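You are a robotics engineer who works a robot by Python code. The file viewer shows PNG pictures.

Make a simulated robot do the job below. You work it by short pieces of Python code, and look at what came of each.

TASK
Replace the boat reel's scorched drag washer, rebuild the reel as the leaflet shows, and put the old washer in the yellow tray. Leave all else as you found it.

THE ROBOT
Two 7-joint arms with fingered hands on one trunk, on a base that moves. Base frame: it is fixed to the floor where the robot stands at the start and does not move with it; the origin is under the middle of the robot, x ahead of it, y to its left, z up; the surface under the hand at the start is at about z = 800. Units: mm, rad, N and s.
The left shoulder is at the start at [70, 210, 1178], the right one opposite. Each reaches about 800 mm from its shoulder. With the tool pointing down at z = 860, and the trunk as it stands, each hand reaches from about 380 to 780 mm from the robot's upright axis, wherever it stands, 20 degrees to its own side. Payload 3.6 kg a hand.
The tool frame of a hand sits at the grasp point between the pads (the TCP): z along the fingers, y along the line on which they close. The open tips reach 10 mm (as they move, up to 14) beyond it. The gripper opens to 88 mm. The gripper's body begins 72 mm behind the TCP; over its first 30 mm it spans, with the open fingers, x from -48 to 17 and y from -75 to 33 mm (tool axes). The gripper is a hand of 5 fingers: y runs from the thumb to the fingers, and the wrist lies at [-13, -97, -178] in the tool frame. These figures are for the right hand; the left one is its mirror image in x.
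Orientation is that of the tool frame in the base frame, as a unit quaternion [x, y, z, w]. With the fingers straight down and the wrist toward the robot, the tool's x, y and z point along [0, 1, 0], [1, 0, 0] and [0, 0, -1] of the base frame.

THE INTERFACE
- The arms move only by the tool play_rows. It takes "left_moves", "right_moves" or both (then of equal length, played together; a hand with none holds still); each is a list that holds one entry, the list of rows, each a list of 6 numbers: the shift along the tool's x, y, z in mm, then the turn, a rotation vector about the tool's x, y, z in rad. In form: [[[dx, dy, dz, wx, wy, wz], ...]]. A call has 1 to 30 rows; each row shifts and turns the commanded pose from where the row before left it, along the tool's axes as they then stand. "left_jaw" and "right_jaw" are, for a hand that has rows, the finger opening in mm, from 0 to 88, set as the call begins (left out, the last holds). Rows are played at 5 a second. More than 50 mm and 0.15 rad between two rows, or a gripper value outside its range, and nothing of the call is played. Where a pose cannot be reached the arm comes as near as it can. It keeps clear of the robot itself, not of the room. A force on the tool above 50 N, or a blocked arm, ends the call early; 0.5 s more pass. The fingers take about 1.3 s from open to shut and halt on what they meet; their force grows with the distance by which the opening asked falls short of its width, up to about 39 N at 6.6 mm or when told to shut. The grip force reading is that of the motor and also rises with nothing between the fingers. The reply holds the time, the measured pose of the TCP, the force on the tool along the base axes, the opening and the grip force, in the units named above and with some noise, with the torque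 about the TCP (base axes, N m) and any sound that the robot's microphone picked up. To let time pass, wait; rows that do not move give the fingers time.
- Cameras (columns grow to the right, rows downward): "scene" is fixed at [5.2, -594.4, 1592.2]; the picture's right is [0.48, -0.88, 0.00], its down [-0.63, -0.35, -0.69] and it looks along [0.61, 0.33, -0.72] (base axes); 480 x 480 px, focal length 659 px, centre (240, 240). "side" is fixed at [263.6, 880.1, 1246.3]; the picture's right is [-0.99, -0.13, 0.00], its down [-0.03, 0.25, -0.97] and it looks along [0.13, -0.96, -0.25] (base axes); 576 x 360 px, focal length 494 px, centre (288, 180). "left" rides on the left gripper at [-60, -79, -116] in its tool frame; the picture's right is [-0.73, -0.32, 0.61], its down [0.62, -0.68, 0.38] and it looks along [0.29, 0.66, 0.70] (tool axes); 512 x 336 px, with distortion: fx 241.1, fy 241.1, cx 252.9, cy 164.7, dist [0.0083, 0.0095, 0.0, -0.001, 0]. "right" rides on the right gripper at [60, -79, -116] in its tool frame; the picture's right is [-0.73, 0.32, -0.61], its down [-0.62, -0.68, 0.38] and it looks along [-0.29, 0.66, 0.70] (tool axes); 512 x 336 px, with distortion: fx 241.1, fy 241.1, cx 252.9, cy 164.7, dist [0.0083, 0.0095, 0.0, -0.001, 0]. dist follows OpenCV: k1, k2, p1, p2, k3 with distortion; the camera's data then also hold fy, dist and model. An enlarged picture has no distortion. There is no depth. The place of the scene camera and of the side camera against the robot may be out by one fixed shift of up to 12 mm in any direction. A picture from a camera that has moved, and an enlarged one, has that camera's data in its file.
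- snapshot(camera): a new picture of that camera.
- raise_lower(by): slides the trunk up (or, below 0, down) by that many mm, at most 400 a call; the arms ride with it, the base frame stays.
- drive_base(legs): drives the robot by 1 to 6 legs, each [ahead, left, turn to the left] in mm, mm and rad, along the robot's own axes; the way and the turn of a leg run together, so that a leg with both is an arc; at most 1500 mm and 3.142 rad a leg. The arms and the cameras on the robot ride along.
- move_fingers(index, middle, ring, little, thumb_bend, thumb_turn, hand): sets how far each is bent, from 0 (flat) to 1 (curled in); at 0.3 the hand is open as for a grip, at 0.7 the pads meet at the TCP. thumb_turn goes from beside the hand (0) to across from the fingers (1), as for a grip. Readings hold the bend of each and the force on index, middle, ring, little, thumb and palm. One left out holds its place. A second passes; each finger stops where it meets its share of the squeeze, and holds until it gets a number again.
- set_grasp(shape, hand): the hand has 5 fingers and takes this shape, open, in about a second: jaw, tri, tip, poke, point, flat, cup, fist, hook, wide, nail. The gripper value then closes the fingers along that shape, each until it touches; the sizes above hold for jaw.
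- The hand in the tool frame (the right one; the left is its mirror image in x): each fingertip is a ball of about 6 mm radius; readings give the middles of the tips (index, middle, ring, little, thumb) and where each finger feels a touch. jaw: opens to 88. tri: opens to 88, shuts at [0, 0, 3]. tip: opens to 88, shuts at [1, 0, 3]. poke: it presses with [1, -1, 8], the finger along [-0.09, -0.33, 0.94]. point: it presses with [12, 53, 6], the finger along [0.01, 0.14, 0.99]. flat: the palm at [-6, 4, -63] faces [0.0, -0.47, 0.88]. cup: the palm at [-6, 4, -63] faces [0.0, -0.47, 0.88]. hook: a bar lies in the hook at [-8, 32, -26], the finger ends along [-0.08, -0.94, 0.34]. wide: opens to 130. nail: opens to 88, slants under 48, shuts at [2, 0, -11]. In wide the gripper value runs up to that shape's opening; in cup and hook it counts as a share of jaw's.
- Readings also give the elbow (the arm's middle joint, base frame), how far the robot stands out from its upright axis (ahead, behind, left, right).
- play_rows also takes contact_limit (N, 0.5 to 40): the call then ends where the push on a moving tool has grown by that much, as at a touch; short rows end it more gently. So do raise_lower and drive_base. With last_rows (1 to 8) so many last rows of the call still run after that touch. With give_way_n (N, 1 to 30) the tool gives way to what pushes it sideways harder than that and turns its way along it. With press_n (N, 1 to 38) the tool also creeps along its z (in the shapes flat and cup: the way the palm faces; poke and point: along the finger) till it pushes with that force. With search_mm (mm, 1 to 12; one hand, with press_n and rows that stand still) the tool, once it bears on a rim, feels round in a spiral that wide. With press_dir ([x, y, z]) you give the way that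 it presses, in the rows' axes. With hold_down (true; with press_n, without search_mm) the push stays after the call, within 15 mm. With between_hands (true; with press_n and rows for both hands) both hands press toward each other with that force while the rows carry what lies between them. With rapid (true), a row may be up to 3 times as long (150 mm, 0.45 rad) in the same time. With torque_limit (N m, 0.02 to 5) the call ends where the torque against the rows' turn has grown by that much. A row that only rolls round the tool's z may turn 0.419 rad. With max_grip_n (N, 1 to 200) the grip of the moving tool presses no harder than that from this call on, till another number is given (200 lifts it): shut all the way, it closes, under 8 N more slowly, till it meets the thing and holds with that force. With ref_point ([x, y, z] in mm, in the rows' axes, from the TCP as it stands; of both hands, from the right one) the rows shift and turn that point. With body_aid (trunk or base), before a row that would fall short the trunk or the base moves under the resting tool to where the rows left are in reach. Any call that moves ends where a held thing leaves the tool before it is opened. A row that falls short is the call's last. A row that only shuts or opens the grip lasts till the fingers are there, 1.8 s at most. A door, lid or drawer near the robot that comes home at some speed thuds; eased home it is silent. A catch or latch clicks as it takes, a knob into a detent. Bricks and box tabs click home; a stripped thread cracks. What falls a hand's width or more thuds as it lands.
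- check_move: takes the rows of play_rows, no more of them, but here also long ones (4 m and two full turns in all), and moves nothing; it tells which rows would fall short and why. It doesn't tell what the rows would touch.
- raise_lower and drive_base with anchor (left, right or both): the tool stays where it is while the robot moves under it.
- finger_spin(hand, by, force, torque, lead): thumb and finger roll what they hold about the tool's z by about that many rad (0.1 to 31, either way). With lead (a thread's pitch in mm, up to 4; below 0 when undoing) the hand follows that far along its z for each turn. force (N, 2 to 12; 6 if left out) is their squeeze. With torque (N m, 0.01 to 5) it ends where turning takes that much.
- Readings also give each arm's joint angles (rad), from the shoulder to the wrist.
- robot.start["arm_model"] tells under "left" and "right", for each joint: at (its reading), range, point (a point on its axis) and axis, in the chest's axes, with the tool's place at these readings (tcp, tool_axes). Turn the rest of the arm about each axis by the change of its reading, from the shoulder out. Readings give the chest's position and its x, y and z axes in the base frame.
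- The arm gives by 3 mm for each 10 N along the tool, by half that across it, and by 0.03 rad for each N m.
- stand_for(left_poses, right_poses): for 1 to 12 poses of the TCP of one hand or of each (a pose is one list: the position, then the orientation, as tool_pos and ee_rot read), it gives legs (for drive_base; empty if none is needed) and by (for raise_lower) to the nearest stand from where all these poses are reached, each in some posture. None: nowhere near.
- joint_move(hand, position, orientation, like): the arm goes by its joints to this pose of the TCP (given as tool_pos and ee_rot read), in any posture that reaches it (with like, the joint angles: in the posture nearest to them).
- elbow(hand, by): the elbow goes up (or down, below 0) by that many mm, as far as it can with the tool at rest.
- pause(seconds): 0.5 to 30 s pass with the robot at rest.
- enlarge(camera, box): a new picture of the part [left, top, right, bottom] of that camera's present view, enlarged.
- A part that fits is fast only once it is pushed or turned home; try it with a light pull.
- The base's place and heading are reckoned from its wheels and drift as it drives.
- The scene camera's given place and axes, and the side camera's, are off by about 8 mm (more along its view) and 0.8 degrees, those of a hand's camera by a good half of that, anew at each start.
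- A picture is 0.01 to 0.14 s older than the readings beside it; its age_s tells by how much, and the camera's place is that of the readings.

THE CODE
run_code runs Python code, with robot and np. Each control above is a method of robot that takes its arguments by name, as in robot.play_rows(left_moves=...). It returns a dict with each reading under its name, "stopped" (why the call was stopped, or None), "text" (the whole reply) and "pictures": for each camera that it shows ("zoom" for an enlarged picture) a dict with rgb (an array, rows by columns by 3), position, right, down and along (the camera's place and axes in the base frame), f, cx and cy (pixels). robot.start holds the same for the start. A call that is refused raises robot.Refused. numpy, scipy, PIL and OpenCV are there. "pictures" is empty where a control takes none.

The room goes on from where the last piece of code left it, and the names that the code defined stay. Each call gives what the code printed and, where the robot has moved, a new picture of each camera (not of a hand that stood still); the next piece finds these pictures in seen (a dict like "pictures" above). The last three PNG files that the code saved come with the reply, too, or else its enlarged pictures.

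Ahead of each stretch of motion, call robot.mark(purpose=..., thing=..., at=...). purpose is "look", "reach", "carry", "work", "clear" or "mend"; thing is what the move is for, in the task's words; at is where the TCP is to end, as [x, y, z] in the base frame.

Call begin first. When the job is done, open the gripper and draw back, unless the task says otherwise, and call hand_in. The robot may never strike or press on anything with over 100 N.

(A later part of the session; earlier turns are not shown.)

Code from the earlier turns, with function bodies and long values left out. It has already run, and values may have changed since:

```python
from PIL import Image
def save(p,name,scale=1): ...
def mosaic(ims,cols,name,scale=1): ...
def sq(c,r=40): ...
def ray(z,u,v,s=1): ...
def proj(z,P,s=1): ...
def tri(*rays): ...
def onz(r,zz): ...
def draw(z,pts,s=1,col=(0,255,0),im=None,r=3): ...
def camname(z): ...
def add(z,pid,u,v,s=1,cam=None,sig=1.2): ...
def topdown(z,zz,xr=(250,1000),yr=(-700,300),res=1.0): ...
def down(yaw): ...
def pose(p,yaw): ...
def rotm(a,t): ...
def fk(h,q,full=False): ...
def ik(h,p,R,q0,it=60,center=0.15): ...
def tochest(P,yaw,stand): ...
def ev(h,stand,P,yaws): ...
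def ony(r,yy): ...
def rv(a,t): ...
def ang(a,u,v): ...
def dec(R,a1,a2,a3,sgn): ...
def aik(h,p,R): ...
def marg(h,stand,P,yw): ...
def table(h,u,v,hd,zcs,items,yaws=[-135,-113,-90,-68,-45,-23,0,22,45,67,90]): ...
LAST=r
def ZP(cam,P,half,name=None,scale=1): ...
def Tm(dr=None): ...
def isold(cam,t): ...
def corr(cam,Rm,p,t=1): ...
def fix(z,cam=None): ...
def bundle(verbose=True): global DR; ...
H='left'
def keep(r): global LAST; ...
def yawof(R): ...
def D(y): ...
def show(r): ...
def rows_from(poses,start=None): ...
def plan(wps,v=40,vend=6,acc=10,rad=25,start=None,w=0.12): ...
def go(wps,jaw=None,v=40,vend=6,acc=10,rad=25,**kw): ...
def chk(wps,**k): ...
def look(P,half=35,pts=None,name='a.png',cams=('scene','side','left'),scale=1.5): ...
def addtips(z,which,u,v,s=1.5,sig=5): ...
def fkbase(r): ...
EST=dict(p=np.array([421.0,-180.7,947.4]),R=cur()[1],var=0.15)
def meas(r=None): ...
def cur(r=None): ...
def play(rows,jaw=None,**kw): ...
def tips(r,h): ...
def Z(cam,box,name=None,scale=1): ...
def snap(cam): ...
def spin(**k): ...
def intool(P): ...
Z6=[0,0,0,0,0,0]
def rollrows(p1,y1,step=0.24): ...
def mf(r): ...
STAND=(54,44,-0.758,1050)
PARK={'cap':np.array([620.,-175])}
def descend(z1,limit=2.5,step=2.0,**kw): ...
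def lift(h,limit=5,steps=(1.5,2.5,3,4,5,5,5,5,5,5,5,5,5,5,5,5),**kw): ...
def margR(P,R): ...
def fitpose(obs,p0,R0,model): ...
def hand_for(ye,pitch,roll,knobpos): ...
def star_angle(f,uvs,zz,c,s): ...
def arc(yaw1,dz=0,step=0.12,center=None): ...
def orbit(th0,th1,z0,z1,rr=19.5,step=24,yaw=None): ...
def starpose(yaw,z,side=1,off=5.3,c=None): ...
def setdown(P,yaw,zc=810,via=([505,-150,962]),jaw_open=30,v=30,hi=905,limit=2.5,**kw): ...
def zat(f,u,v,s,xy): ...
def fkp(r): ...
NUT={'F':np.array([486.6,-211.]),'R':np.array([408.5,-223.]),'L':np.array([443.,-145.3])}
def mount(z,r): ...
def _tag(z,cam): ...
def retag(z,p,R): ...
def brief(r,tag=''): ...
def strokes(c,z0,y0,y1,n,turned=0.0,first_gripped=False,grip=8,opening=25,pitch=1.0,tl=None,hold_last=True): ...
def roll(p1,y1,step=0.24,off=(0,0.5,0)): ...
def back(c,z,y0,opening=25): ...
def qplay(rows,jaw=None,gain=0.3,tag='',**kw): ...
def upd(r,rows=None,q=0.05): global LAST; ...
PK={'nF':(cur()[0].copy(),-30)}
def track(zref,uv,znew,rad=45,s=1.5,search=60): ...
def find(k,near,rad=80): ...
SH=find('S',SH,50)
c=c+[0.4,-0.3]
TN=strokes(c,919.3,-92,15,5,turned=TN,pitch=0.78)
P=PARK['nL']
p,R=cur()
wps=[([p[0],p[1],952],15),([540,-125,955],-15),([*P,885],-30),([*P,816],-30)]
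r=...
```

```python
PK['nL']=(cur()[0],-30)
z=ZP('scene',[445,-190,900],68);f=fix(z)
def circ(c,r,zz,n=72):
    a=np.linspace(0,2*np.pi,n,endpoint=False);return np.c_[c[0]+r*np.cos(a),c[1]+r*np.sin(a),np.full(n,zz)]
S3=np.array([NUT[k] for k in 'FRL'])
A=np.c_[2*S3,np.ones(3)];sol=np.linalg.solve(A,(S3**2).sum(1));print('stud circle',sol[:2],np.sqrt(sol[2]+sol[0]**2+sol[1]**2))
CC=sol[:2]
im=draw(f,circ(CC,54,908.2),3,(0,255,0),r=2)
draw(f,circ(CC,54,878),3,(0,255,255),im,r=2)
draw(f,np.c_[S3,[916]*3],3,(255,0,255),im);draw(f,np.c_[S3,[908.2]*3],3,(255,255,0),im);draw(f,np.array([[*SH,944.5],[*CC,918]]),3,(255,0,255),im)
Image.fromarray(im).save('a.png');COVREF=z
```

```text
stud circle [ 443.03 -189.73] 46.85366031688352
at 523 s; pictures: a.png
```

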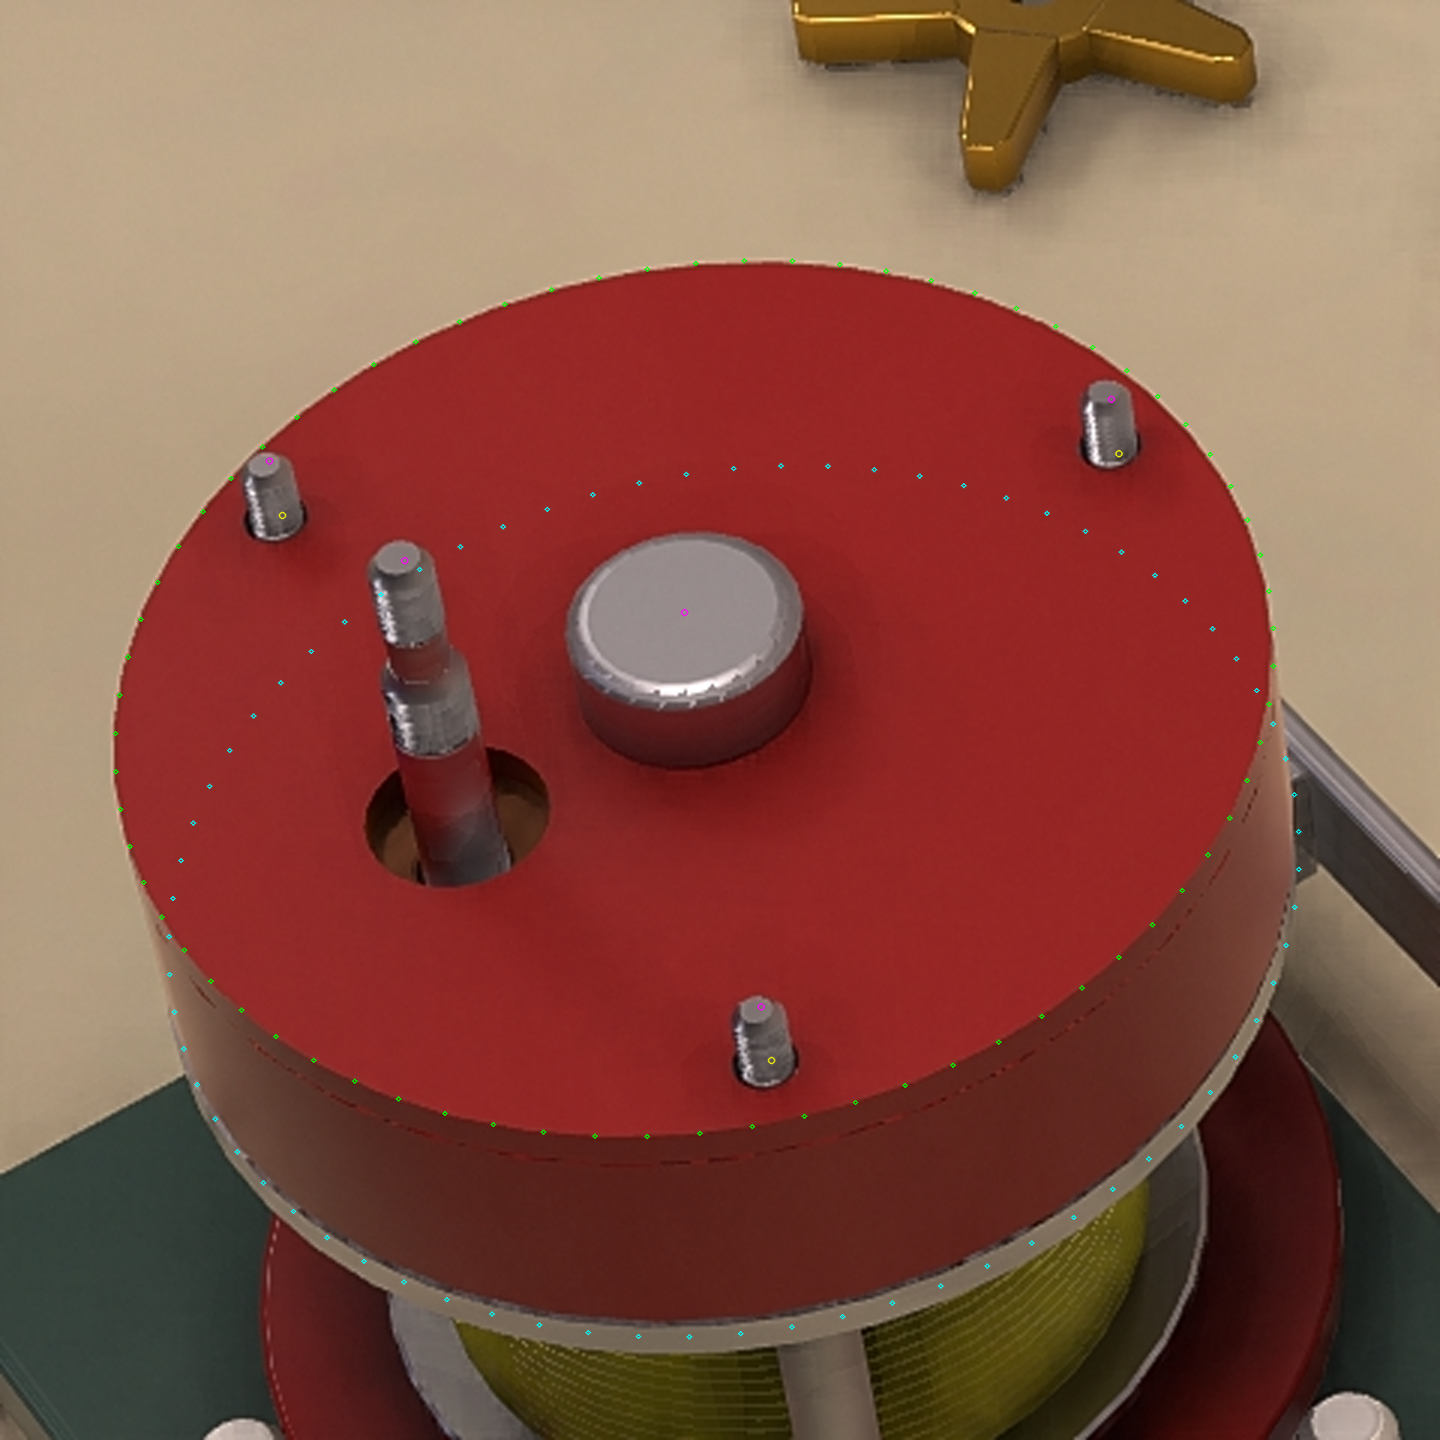

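```python
CC=np.array([442.9,-189.6])
f=fix(snap('scene'))
for uv in ((45,133),(188,75),(0,150),(0,320),(100,478),(66,308),(185,325),(113,371)): print(uv,onz(ray(f,*uv),800.4))
for P in ((500,0),(520,30),(540,70),(560,110),(540,-20),(600,130)):
    print(P,[[round(marg(H,STAND,np.r_[P,zz],yw),2) for yw in (-70,-50,-30)] for zz in (818,900,960)])
print([[round(marg(H,STAND,np.r_[CC,zz],yw),2) for yw in (-114,-90,-70,-50,-30)] for zz in (898,930,975)])
z=Z('scene',[280,260,440,420],'a.png',2)
```

```text
(45, 133) [731.74 200.23 800.4 ]
(188, 75) [1033.98   60.48  800.4 ]
(0, 150) [651.48 241.15 800.4 ]
(0, 320) [350.96 -25.82 800.4 ]
(100, 478) [ 225.49 -295.86  800.4 ]
(66, 308) [413.98 -97.36 800.4 ]
(185, 325) [ 470.74 -269.84  800.4 ]
(113, 371) [ 357.48 -222.12  800.4 ]
(500, 0) [[np.float64(0.01), -1, -1], [-1, -1, -1], [np.float64(0.05), -1, -1]]
(520, 30) [[np.float64(0.06), -1, -1], [np.float64(0.05), -1, -1], [np.float64(0.1), -1, -1]]
(540, 70) [[np.float64(0.13), np.float64(0.02), -1], [np.float64(0.12), np.float64(0.0), -1], [np.float64(0.16), np.float64(0.05), -1]]
(560, 110) [[np.float64(0.22), np.float64(0.1), np.float64(0.0)], [np.float64(0.21), np.float64(0.09), -1], [np.float64(0.25), np.float64(0.13), np.float64(0.04)]]
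(540, -20) [[np.float64(0.17), np.float64(0.08), np.float64(0.03)], [np.float64(0.16), np.float64(0.06), np.float64(0.01)], [np.float64(0.2), np.float64(0.11), np.float64(0.06)]]
(600, 130) [[np.float64(0.39), np.float64(0.26), np.float64(0.15)], [np.float64(0.38), np.float64(0.25), np.float64(0.14)], [np.float64(0.42), np.float64(0.29), np.float64(0.19)]]
[[np.float64(0.45), np.float64(0.31), np.float64(0.23), np.float64(0.21), np.float64(0.25)], [np.float64(0.47), np.float64(0.32), np.float64(0.25), np.float64(0.23), np.float64(0.26)], [np.float64(0.51), np.float64(0.37), np.float64(0.29), np.float64(0.27), np.float64(0.3)]]
at 523 s; pictures: a.png
```

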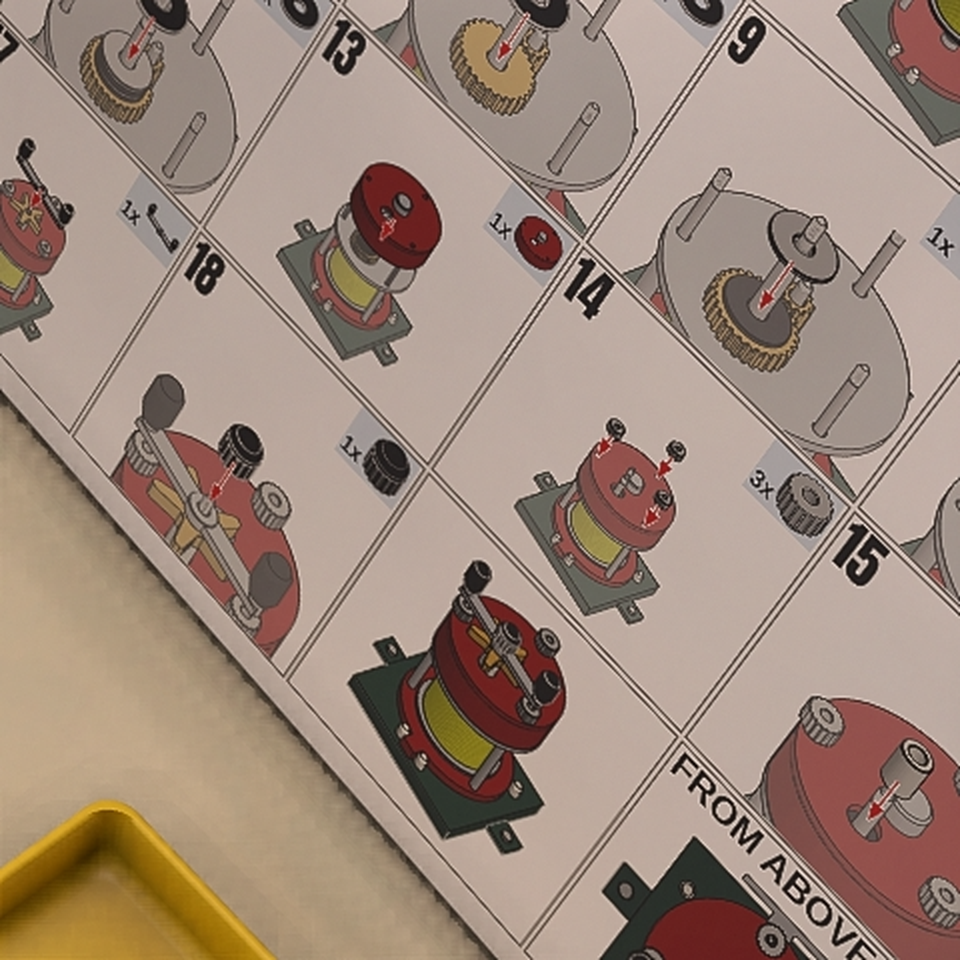

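```python
robot.mark(purpose='clear',thing='left thumb nut',at=[742,-98,850])
r=qplay([Z6,Z6],jaw=26,tag='open')
p,R=cur();YC=-70
G=np.r_[CC,0]-D(YC).apply([4.5,0,0]);G=G[:2];print(G)
robot.mark(purpose='reach',thing='red cover',at=[*G,895])
wps=[([p[0],p[1],855],-30),([560,-150,968],-60),([*G,968],YC)]
r=go(wps,rad=45,vend=5,v=38,acc=9)
r=robot.set_grasp(shape='wide',hand=H);upd(r,[]);show(r)
zs=look([*CC,925],85,pts=circ(CC,54,908.2,24),cams=('scene','left'))
```

```text
open t 524.8 p [742.2 -97.6 810.3] yaw -30 F [ 0.07 -0.05  0.13] Mz -0.03 open 26.7 ff [0.0, 0.0, 0.1]  
[ 438.67 -191.14]
t 528.4 stop: None | p [ 438.4 -190.3  967.1] yaw -70.0 tilt [0.19 0.27] F [0.0, 1.2, 0.0] M [0.02, -0.02, -0.01] open 26.7 grip 0.1 ff [0.0, 0.1, 0.0, 0.0, 0.0, 0.1]
   tips [[-6.4, 18.9, 2.6], [6.8, 18.8, 3.3], [21.8, -6.2, -46.2], [30.4, -6.7, -52.4], [1.1, -18.8, 1.6]] q [2.162, 0.845, -1.869, 2.246, 1.422, -1.073, 1.028] chest z 1050.0
   * left joints allow a turn about the tool's z of: [1.92, -2.094]
   est [ 438.54 -190.73  967.56]
t 529.3 stop: None | p [ 438.4 -190.4  967.1] yaw -70.0 tilt [0.07 0.25] F [0.1, -0.8, -0.5] M [-0.01, 0.0, -0.02] open 128.1 grip 0.1 ff [0.1, 0.0, 0.0, 0.1, 0.0, 0.1]
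   tips [[-5.0, 70.3, -12.3], [8.4, 67.6, -9.5], [24.0, 64.9, -10.4], [38.9, 57.4, -23.0], [1.0, -69.8, -11.5]] q [2.161, 0.846, -1.869, 2.246, 1.424, -1.072, 1.026] chest z 1050.0
at 529 s; pictures: scene, left, side, a.png
```

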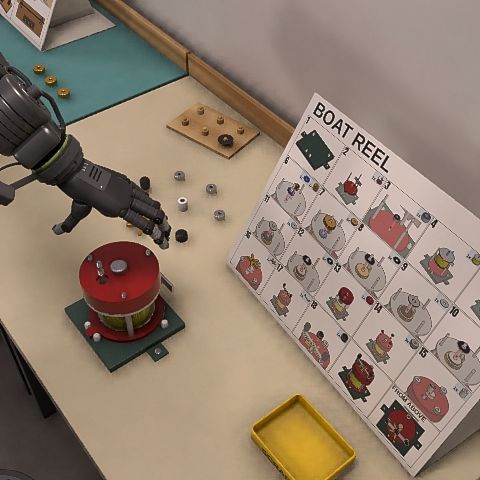

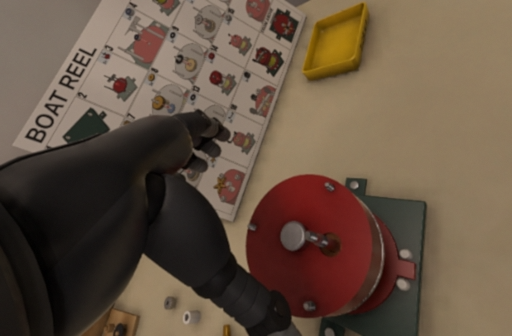

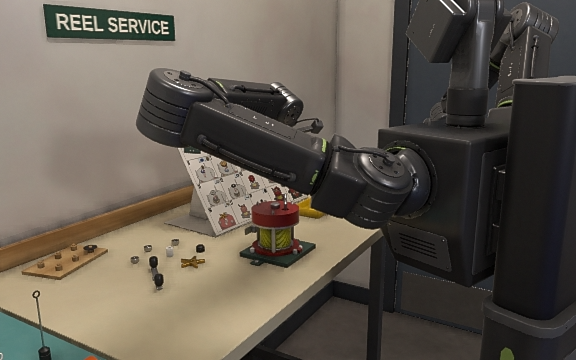

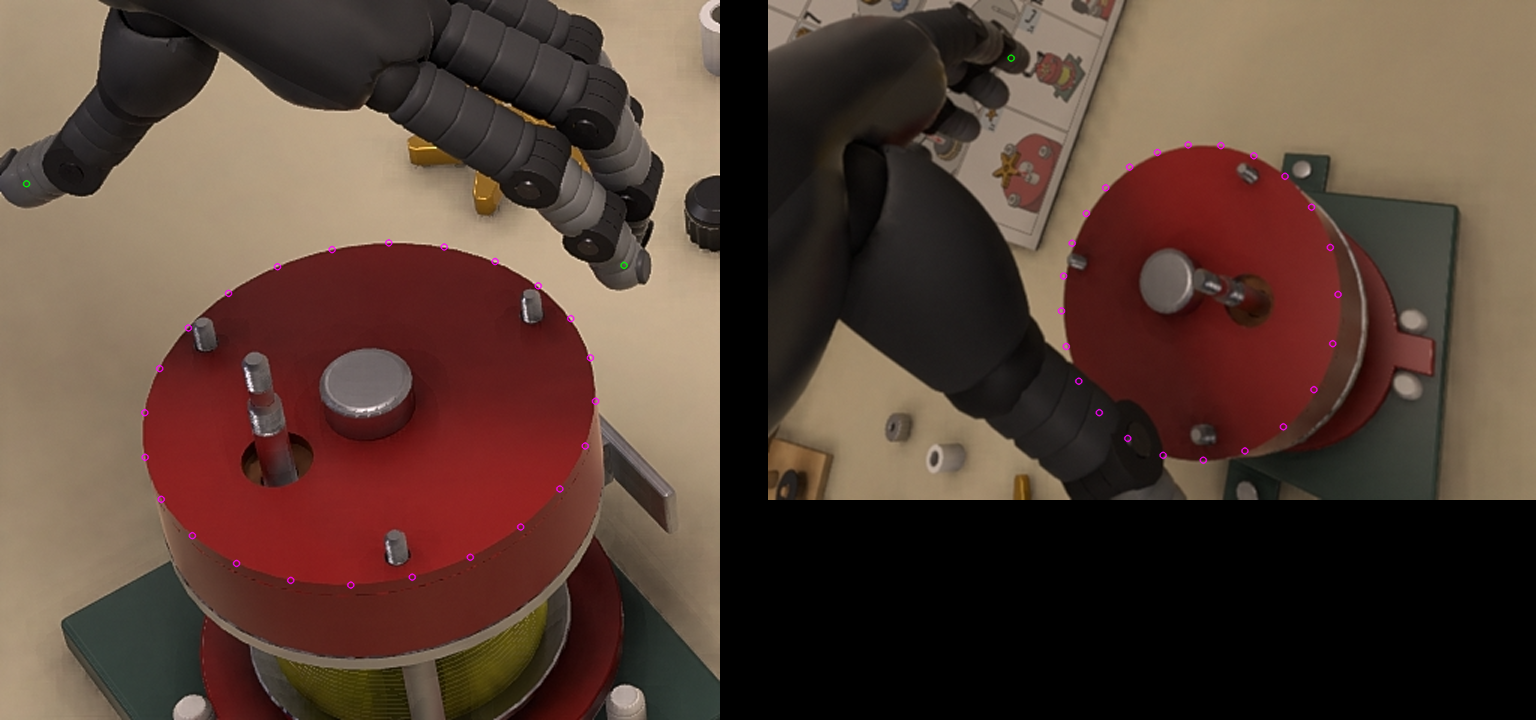

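```python
def ontool(f,u,v,s,x):
    o,d=ray(f,u,v,s);p,R=cur();o=R.inv().apply(o-p);d=R.inv().apply(d);return o+d*(x-o[0])/d[0]
f=fix(zs[0])
for nm,uv,x in (('thumb tip',(27,183),0),('thumb ip',(73,178),-7),('idx tip',(624,268),-5),('idx dip',(588,245),-11),('idx pip',(530,190),-12)):
    print(nm,ontool(f,*uv,1.5,x))
z=ZP('side',[*CC,912],22,'a.png',2)
```

```text
thumb tip [  0.   -69.03 -12.75]
thumb ip [ -7.   -53.88 -23.88]
idx tip [ -5.    70.29 -11.27]
idx dip [-11.    64.49 -24.37]
idx pip [-12.    53.29 -41.28]
at 529 s; pictures: a.png
```

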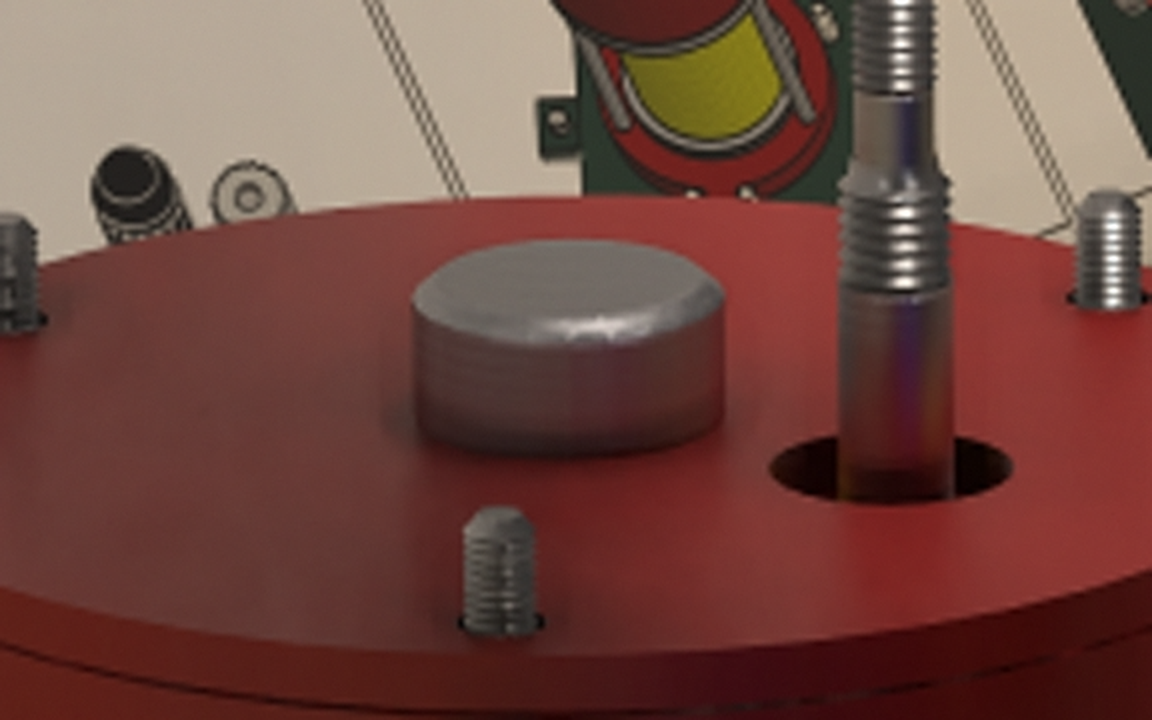

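```python
YC=-80
G=(np.r_[CC,0]-D(YC).apply([0,0.7,0]))[:2]
robot.mark(purpose='reach',thing='red cover',at=[*G,918.7])
r=robot.set_grasp(shape='tri',hand=H);upd(r,[])
r=go([([*G,950],YC),([*G,927],YC)],jaw=31,v=7,vend=4,acc=3,rad=10)
zs=look([*CC,918],32,pts=np.r_[circ(CC,11,916.8,12),[[*CC,918.5],[*SH,944.5]]],cams=('scene','left'))
```

```text
t 532.2 stop: None | p [ 440.7 -189.3  928.8] yaw -80.2 tilt [-0.1  -0.12] F [-0.3, 0.5, 0.3] M [0.01, 0.05, 0.01] open 32.3 grip 0.0 ff [0.0, 0.1, 0.0, 0.1, 0.0, 0.0]
   tips [[-6.9, 20.9, 3.5], [6.9, 21.1, 3.2], [21.5, -6.0, -46.7], [30.6, -7.2, -52.3], [0.3, -22.1, 1.9]] q [2.07, 0.897, -1.92, 2.255, 1.375, -0.929, 0.827] chest z 1050.2
   * left joints allow a turn about the tool's z of: [1.92, -2.269]
   est [ 442.14 -189.03  927.56]
at 532 s; pictures: scene, left, side, a.png
```

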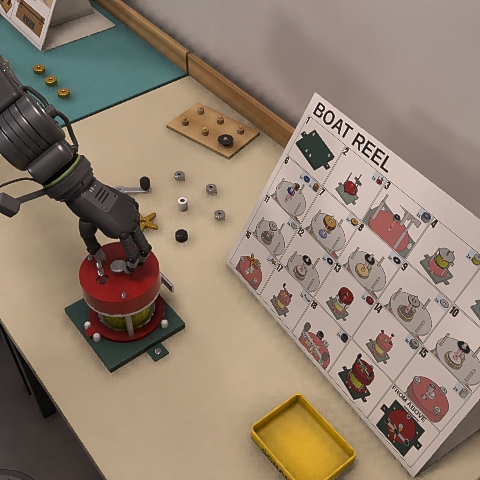

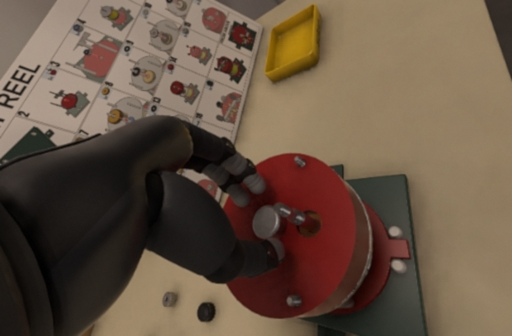

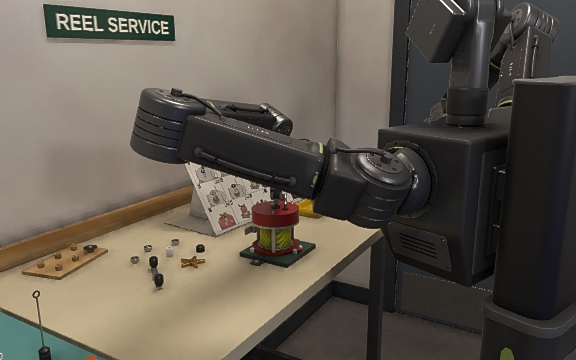

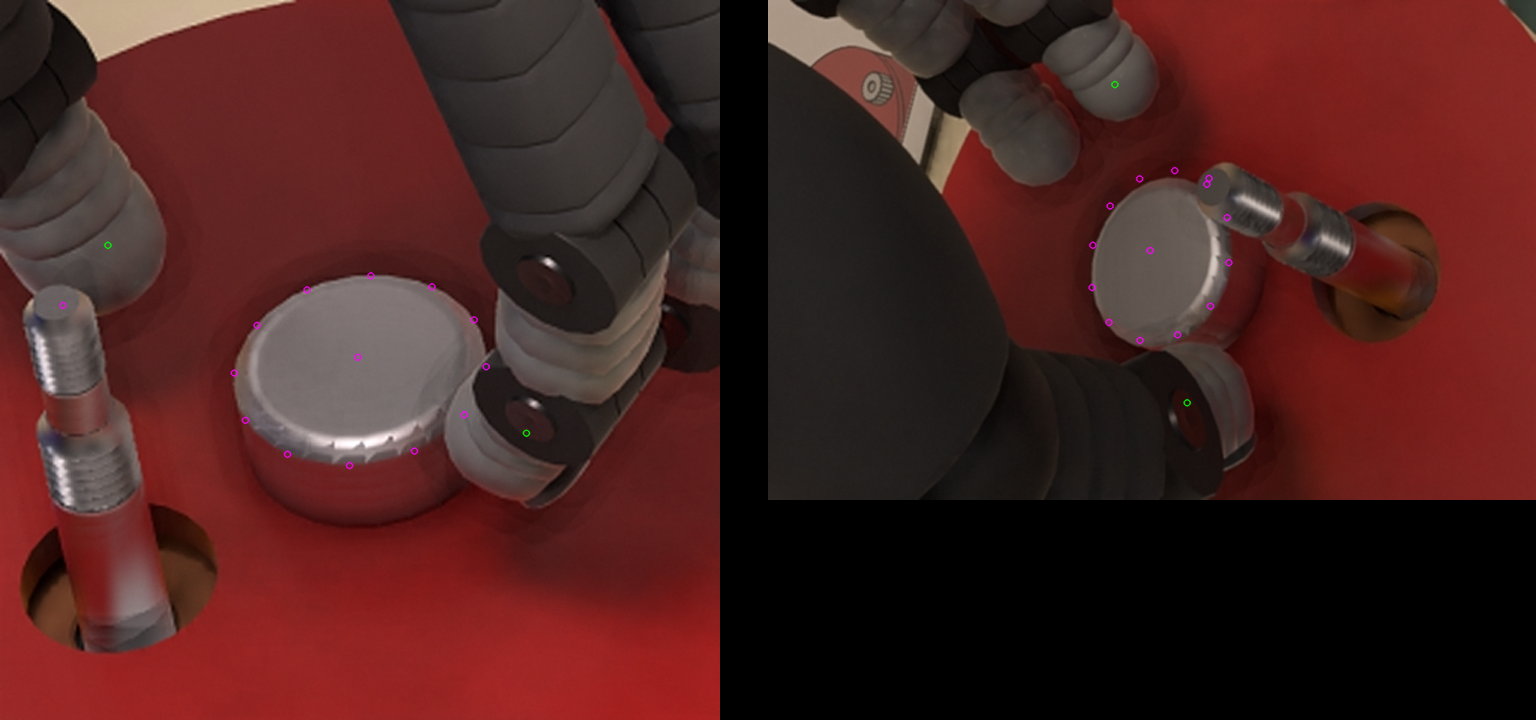

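```python
p,R=cur();EST['p']=p+R.apply([0,0.6,0])
r=qplay(rows_from([(np.r_[G,z],D(YC)) for z in (924.5,921.5,919.5,918.6)])+[Z6],tag='down')
r=qplay([Z6]*6,jaw=0,max_grip_n=12,tag='grip')
COVG=(cur()[0].copy(),cur()[1]);zc0=snap('left');zc0z=ZP('left',[*CC,910],70)
zs=look([*CC,915],30,cams=('scene','side','left'))
print(LAST['left_touch'],LAST['left_fingertips'])
```

```text
down t 533.3 p [ 444.2 -188.4  919. ] yaw -80 F [-0.3  0.3 -0.7] Mz 0.02 open 32.2 ff [0.1, 0.0, 0.0]  
grip t 535.5 p [ 444.3 -188.5  918.8] yaw -80 F [ 0.08 -0.22  0.1 ] Mz 0.03 open 18.1 ff [4.7, 3.2, 7.8]  
[[-5.4, 9.7, 3.0], [5.3, 9.4, 2.0], None, None, [-0.2, -10.2, 1.6]] [[-8.4, 13.3, 2.4], [7.9, 13.6, 1.7], [20.9, -4.3, -53.7], [31.2, -5.8, -59.4], [-0.5, -14.1, 2.3]]
at 536 s; pictures: scene, left, side, a.png
```

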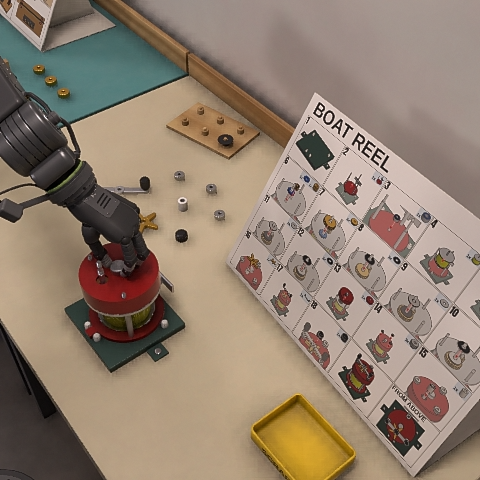

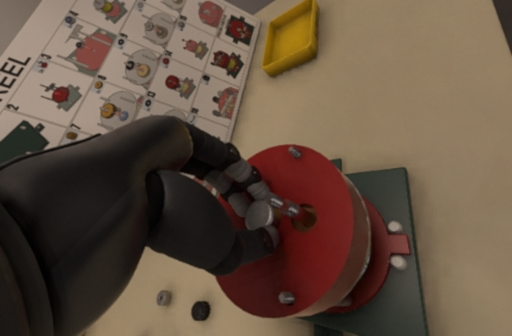

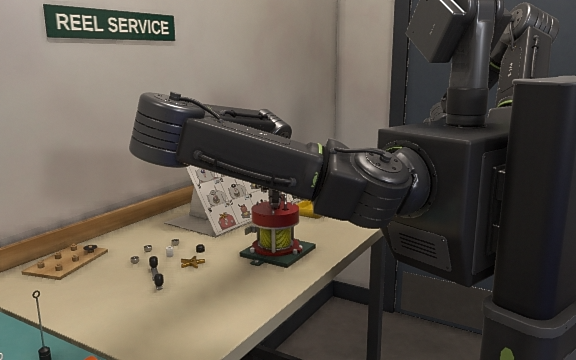

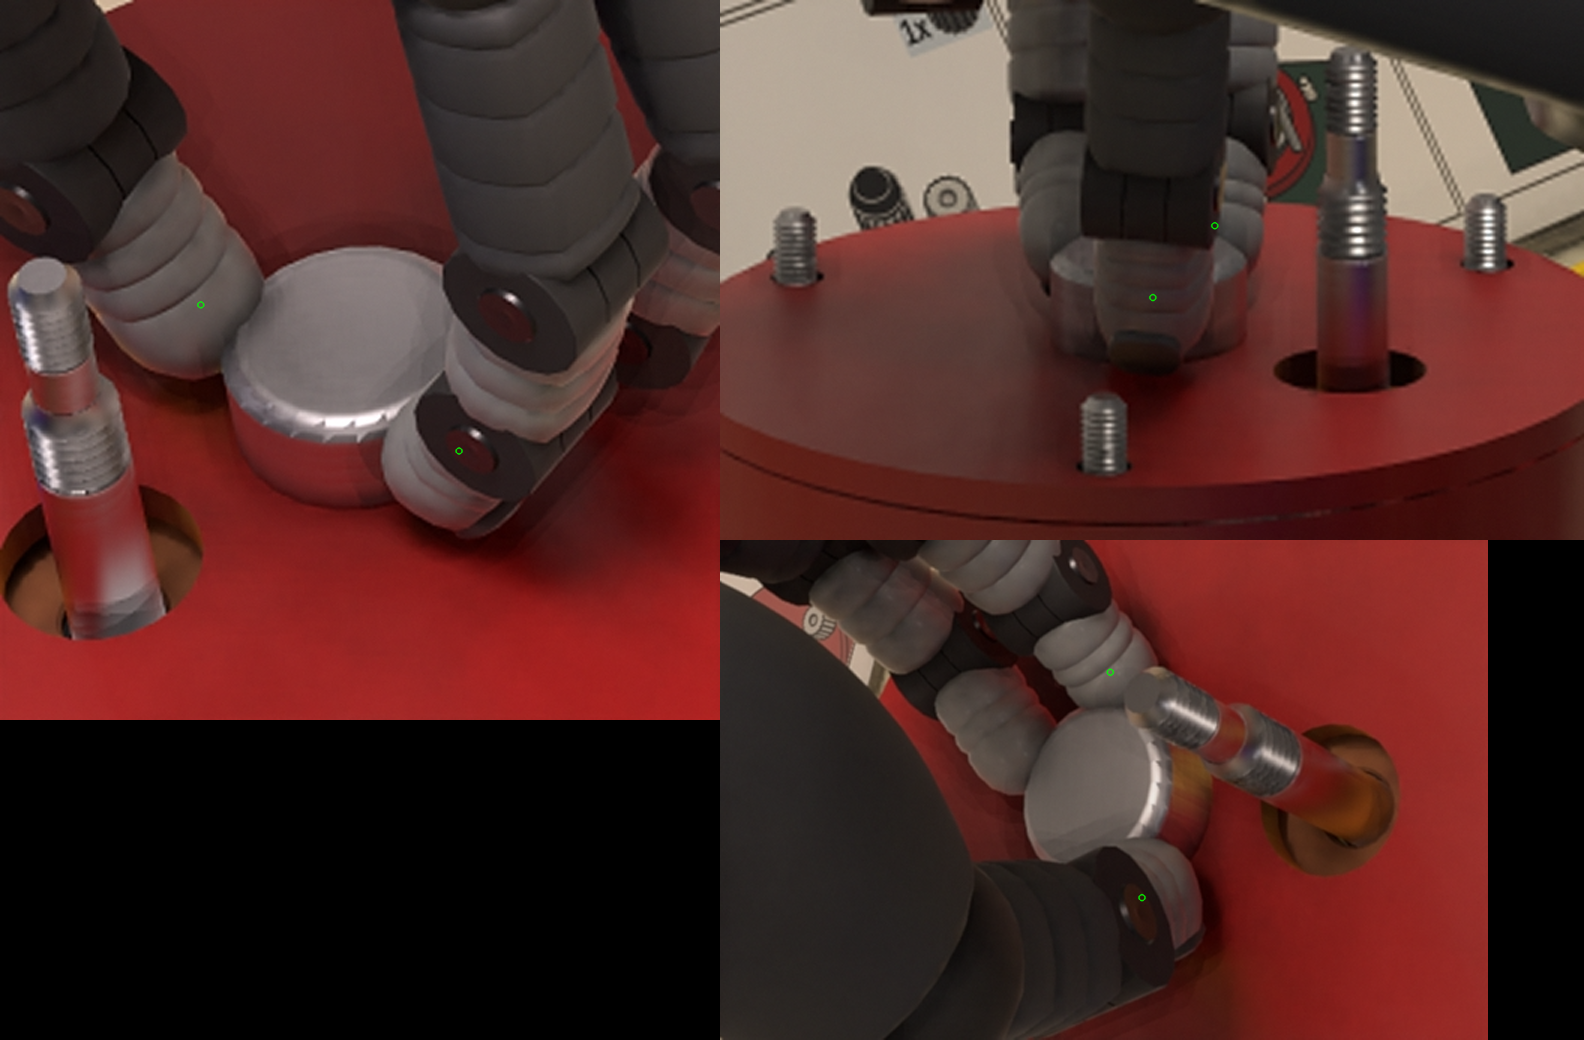

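```python
robot.mark(purpose='carry',thing='red cover',at=[*G,925])
r=play(rows_from([(cur()[0]+[0,0,z],cur()[1]) for z in (1,2.5,4.2,6)])+[Z6,Z6,Z6],contact_limit=6)
zs=look([*CC,915],45,cams=('scene','side','left'))
```

```text
t 537.1 stop: None | p [ 444.4 -188.6  924.4] yaw -80.2 tilt [-0.1  -0.12] F [-0.4, -0.3, -1.8] M [0.0, 0.0, 0.05] open 17.0 grip 12.0 ff [6.1, 5.6, 0.0, 0.1, 9.4, 0.1]
   tips [[-6.8, 13.5, 2.9], [7.0, 12.8, 3.3], [21.6, -4.0, -55.2], [31.0, -4.8, -58.3], [-0.5, -14.1, 2.3]] q [2.056, 0.904, -1.92, 2.253, 1.363, -0.927, 0.826] chest z 1050.2
   * left_mean force: [-0.06, -0.12, -1.88]
   * left_touch: [[-6.4, 9.8, 2.9], [5.2, 10.0, 3.2], -, -, [-0.4, -9.7, 3.5]]
   * right_mean force: [0.15, 0.45, 0.38]
   * left joints allow a turn about the tool's z of: [1.92, -2.269]
   est [ 443.73 -188.66  924.67]
at 537 s; pictures: scene, left, side, a.png
```

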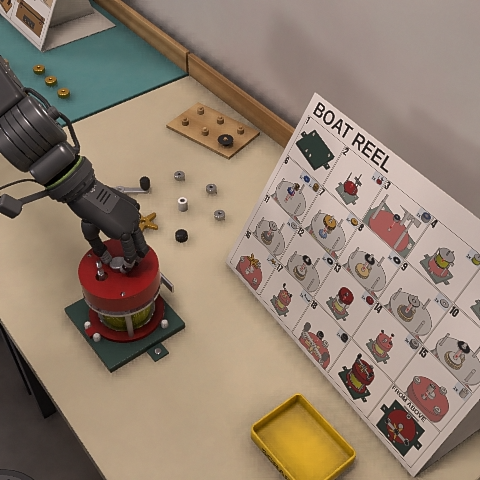

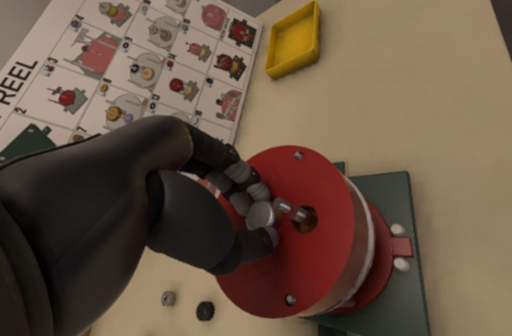

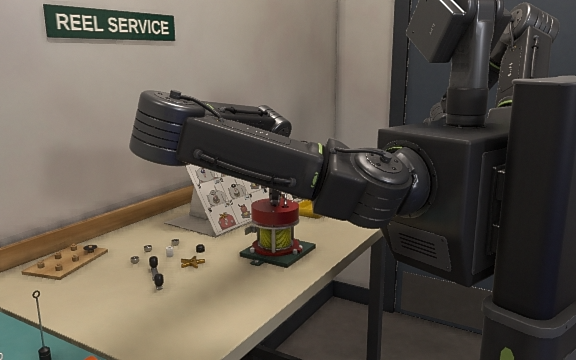

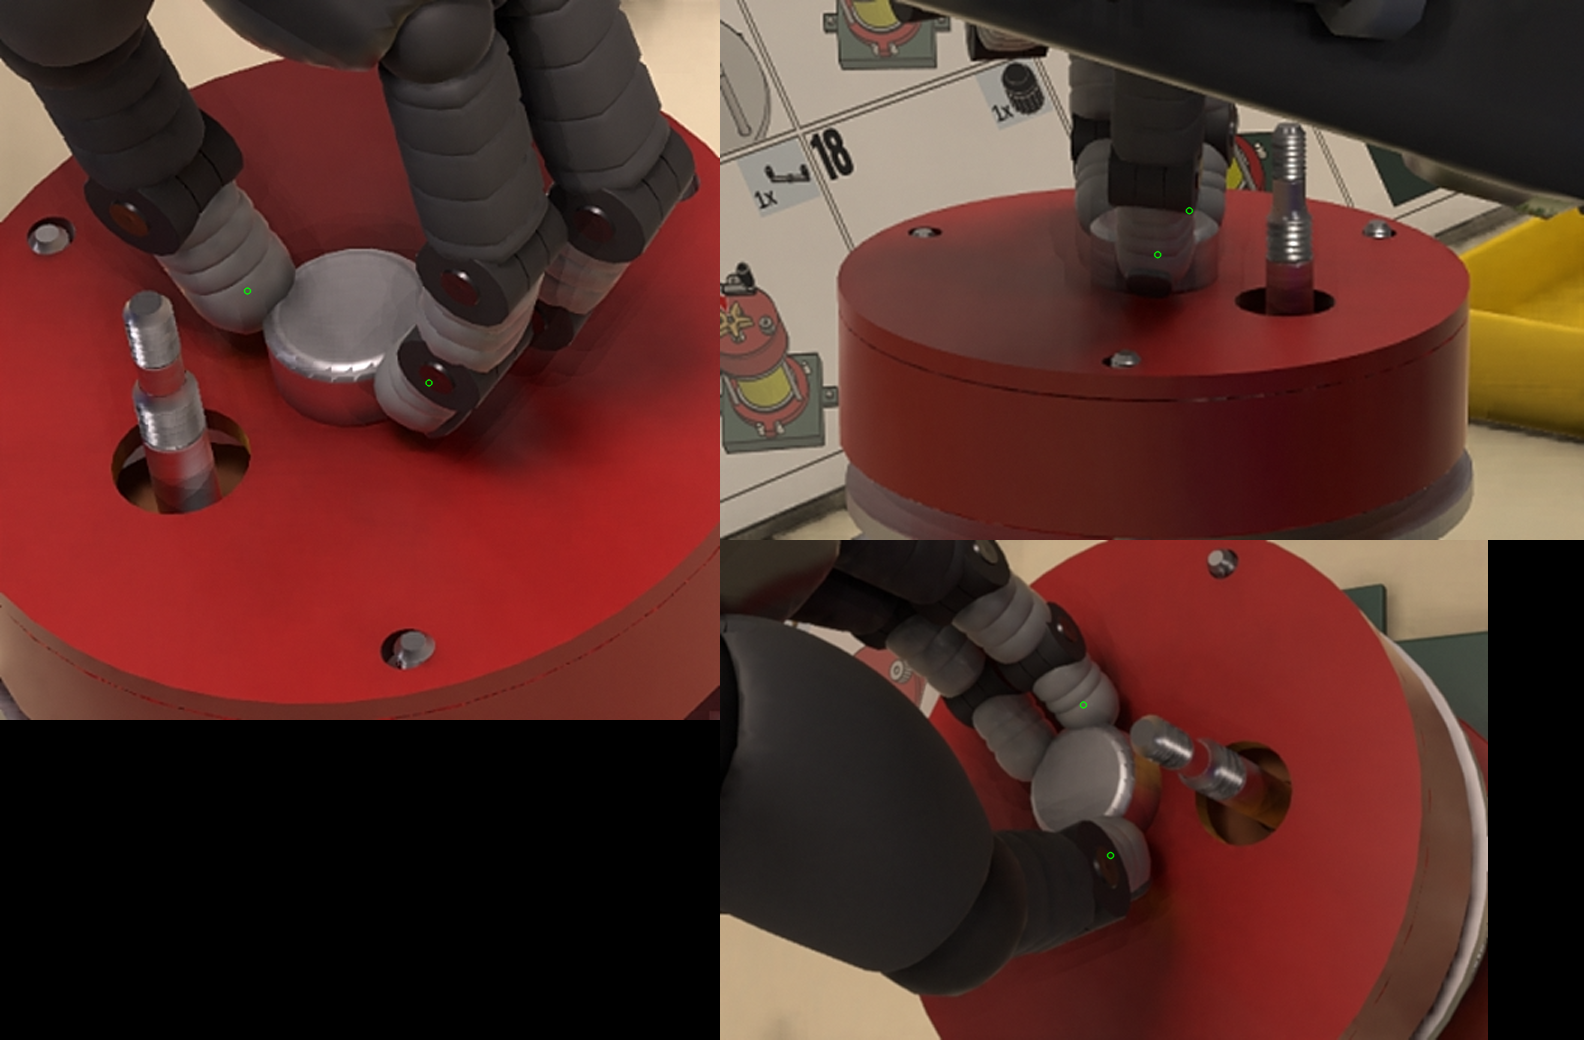

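```python
robot.mark(purpose='carry',thing='red cover',at=[*G,995])
p,R=cur()
r=go([([p[0],p[1],996],R)],v=12,vend=6,acc=3)
zs=look([*CC,945],75,cams=('scene','side','left'))
```

```text
t 538.3 stop: stopped in row 4 (left hand): the held thing left the tool; the commanded pose is now the measured one | p [ 444.  -188.1  934.1] yaw -80.2 tilt [-0.23 -0.02] F [-0.4, 1.0, 0.2] M [0.01, 0.01, 0.0] open 0.9 grip 0.3 ff [0.0, 0.0, 0.0, 0.1, 0.0, 0.0]
   tips [[-6.9, 6.5, 3.7], [6.4, 7.4, 3.2], [20.8, -6.1, -45.9], [30.4, -7.4, -52.2], [-0.3, -6.3, 3.4]] q [2.068, 0.909, -1.899, 2.248, 1.4, -0.944, 0.803] chest z 1050.2
   * left joints allow a turn about the tool's z of: [1.92, -2.269]
   * stopped in row 4 (left hand): the held thing left the tool; the commanded pose is now the measured one
   est [ 444.  -188.1  934.1]
at 538 s; pictures: scene, left, side, a.png
```

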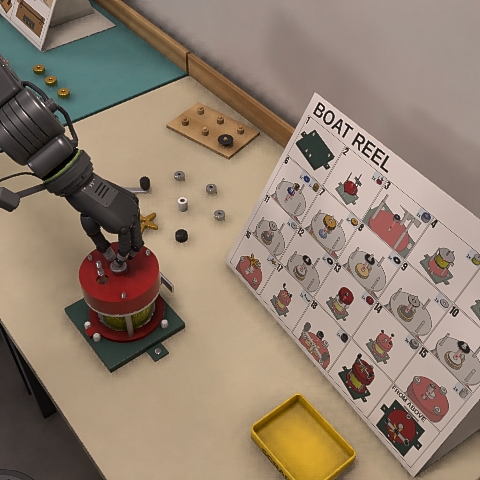

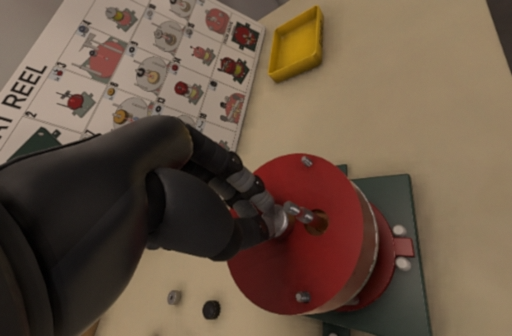

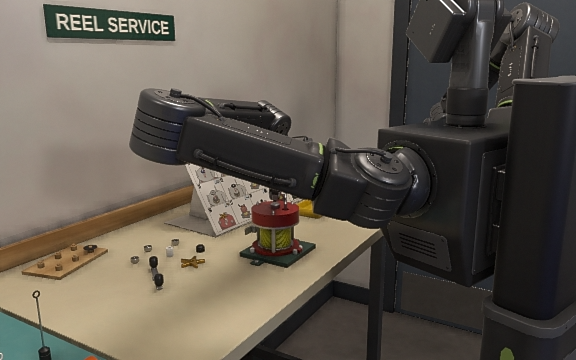

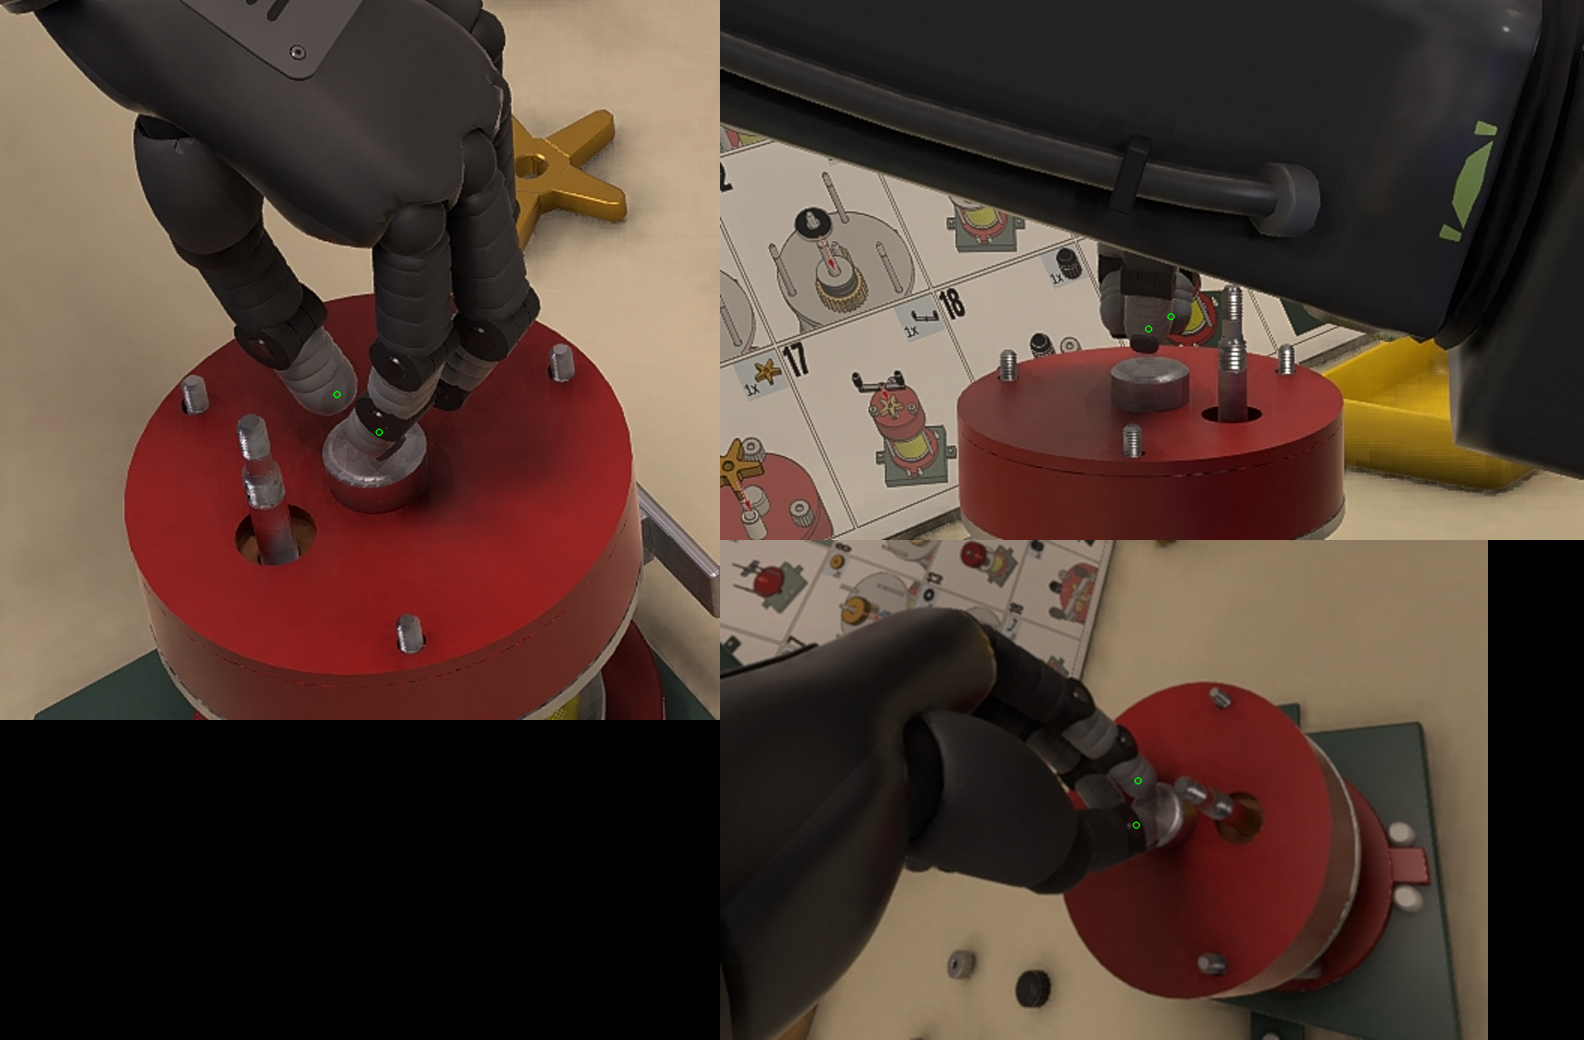

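```python
z=ZP('scene',[445,-190,900],68);f=fix(z)
im=draw(f,circ(CC,54,908.2),3,(0,255,0),r=2)
draw(f,np.c_[S3,[916]*3],3,(255,0,255),im);draw(f,np.c_[S3,[908.2]*3],3,(255,255,0),im);draw(f,np.array([[*SH,944.5],[*CC,918]]),3,(255,0,255),im)
Image.fromarray(im).save('a.png')
z2=ZP('side',[*CC,922],22,'b.png',2)
```

```text
at 538 s; pictures: a.png, b.png
```

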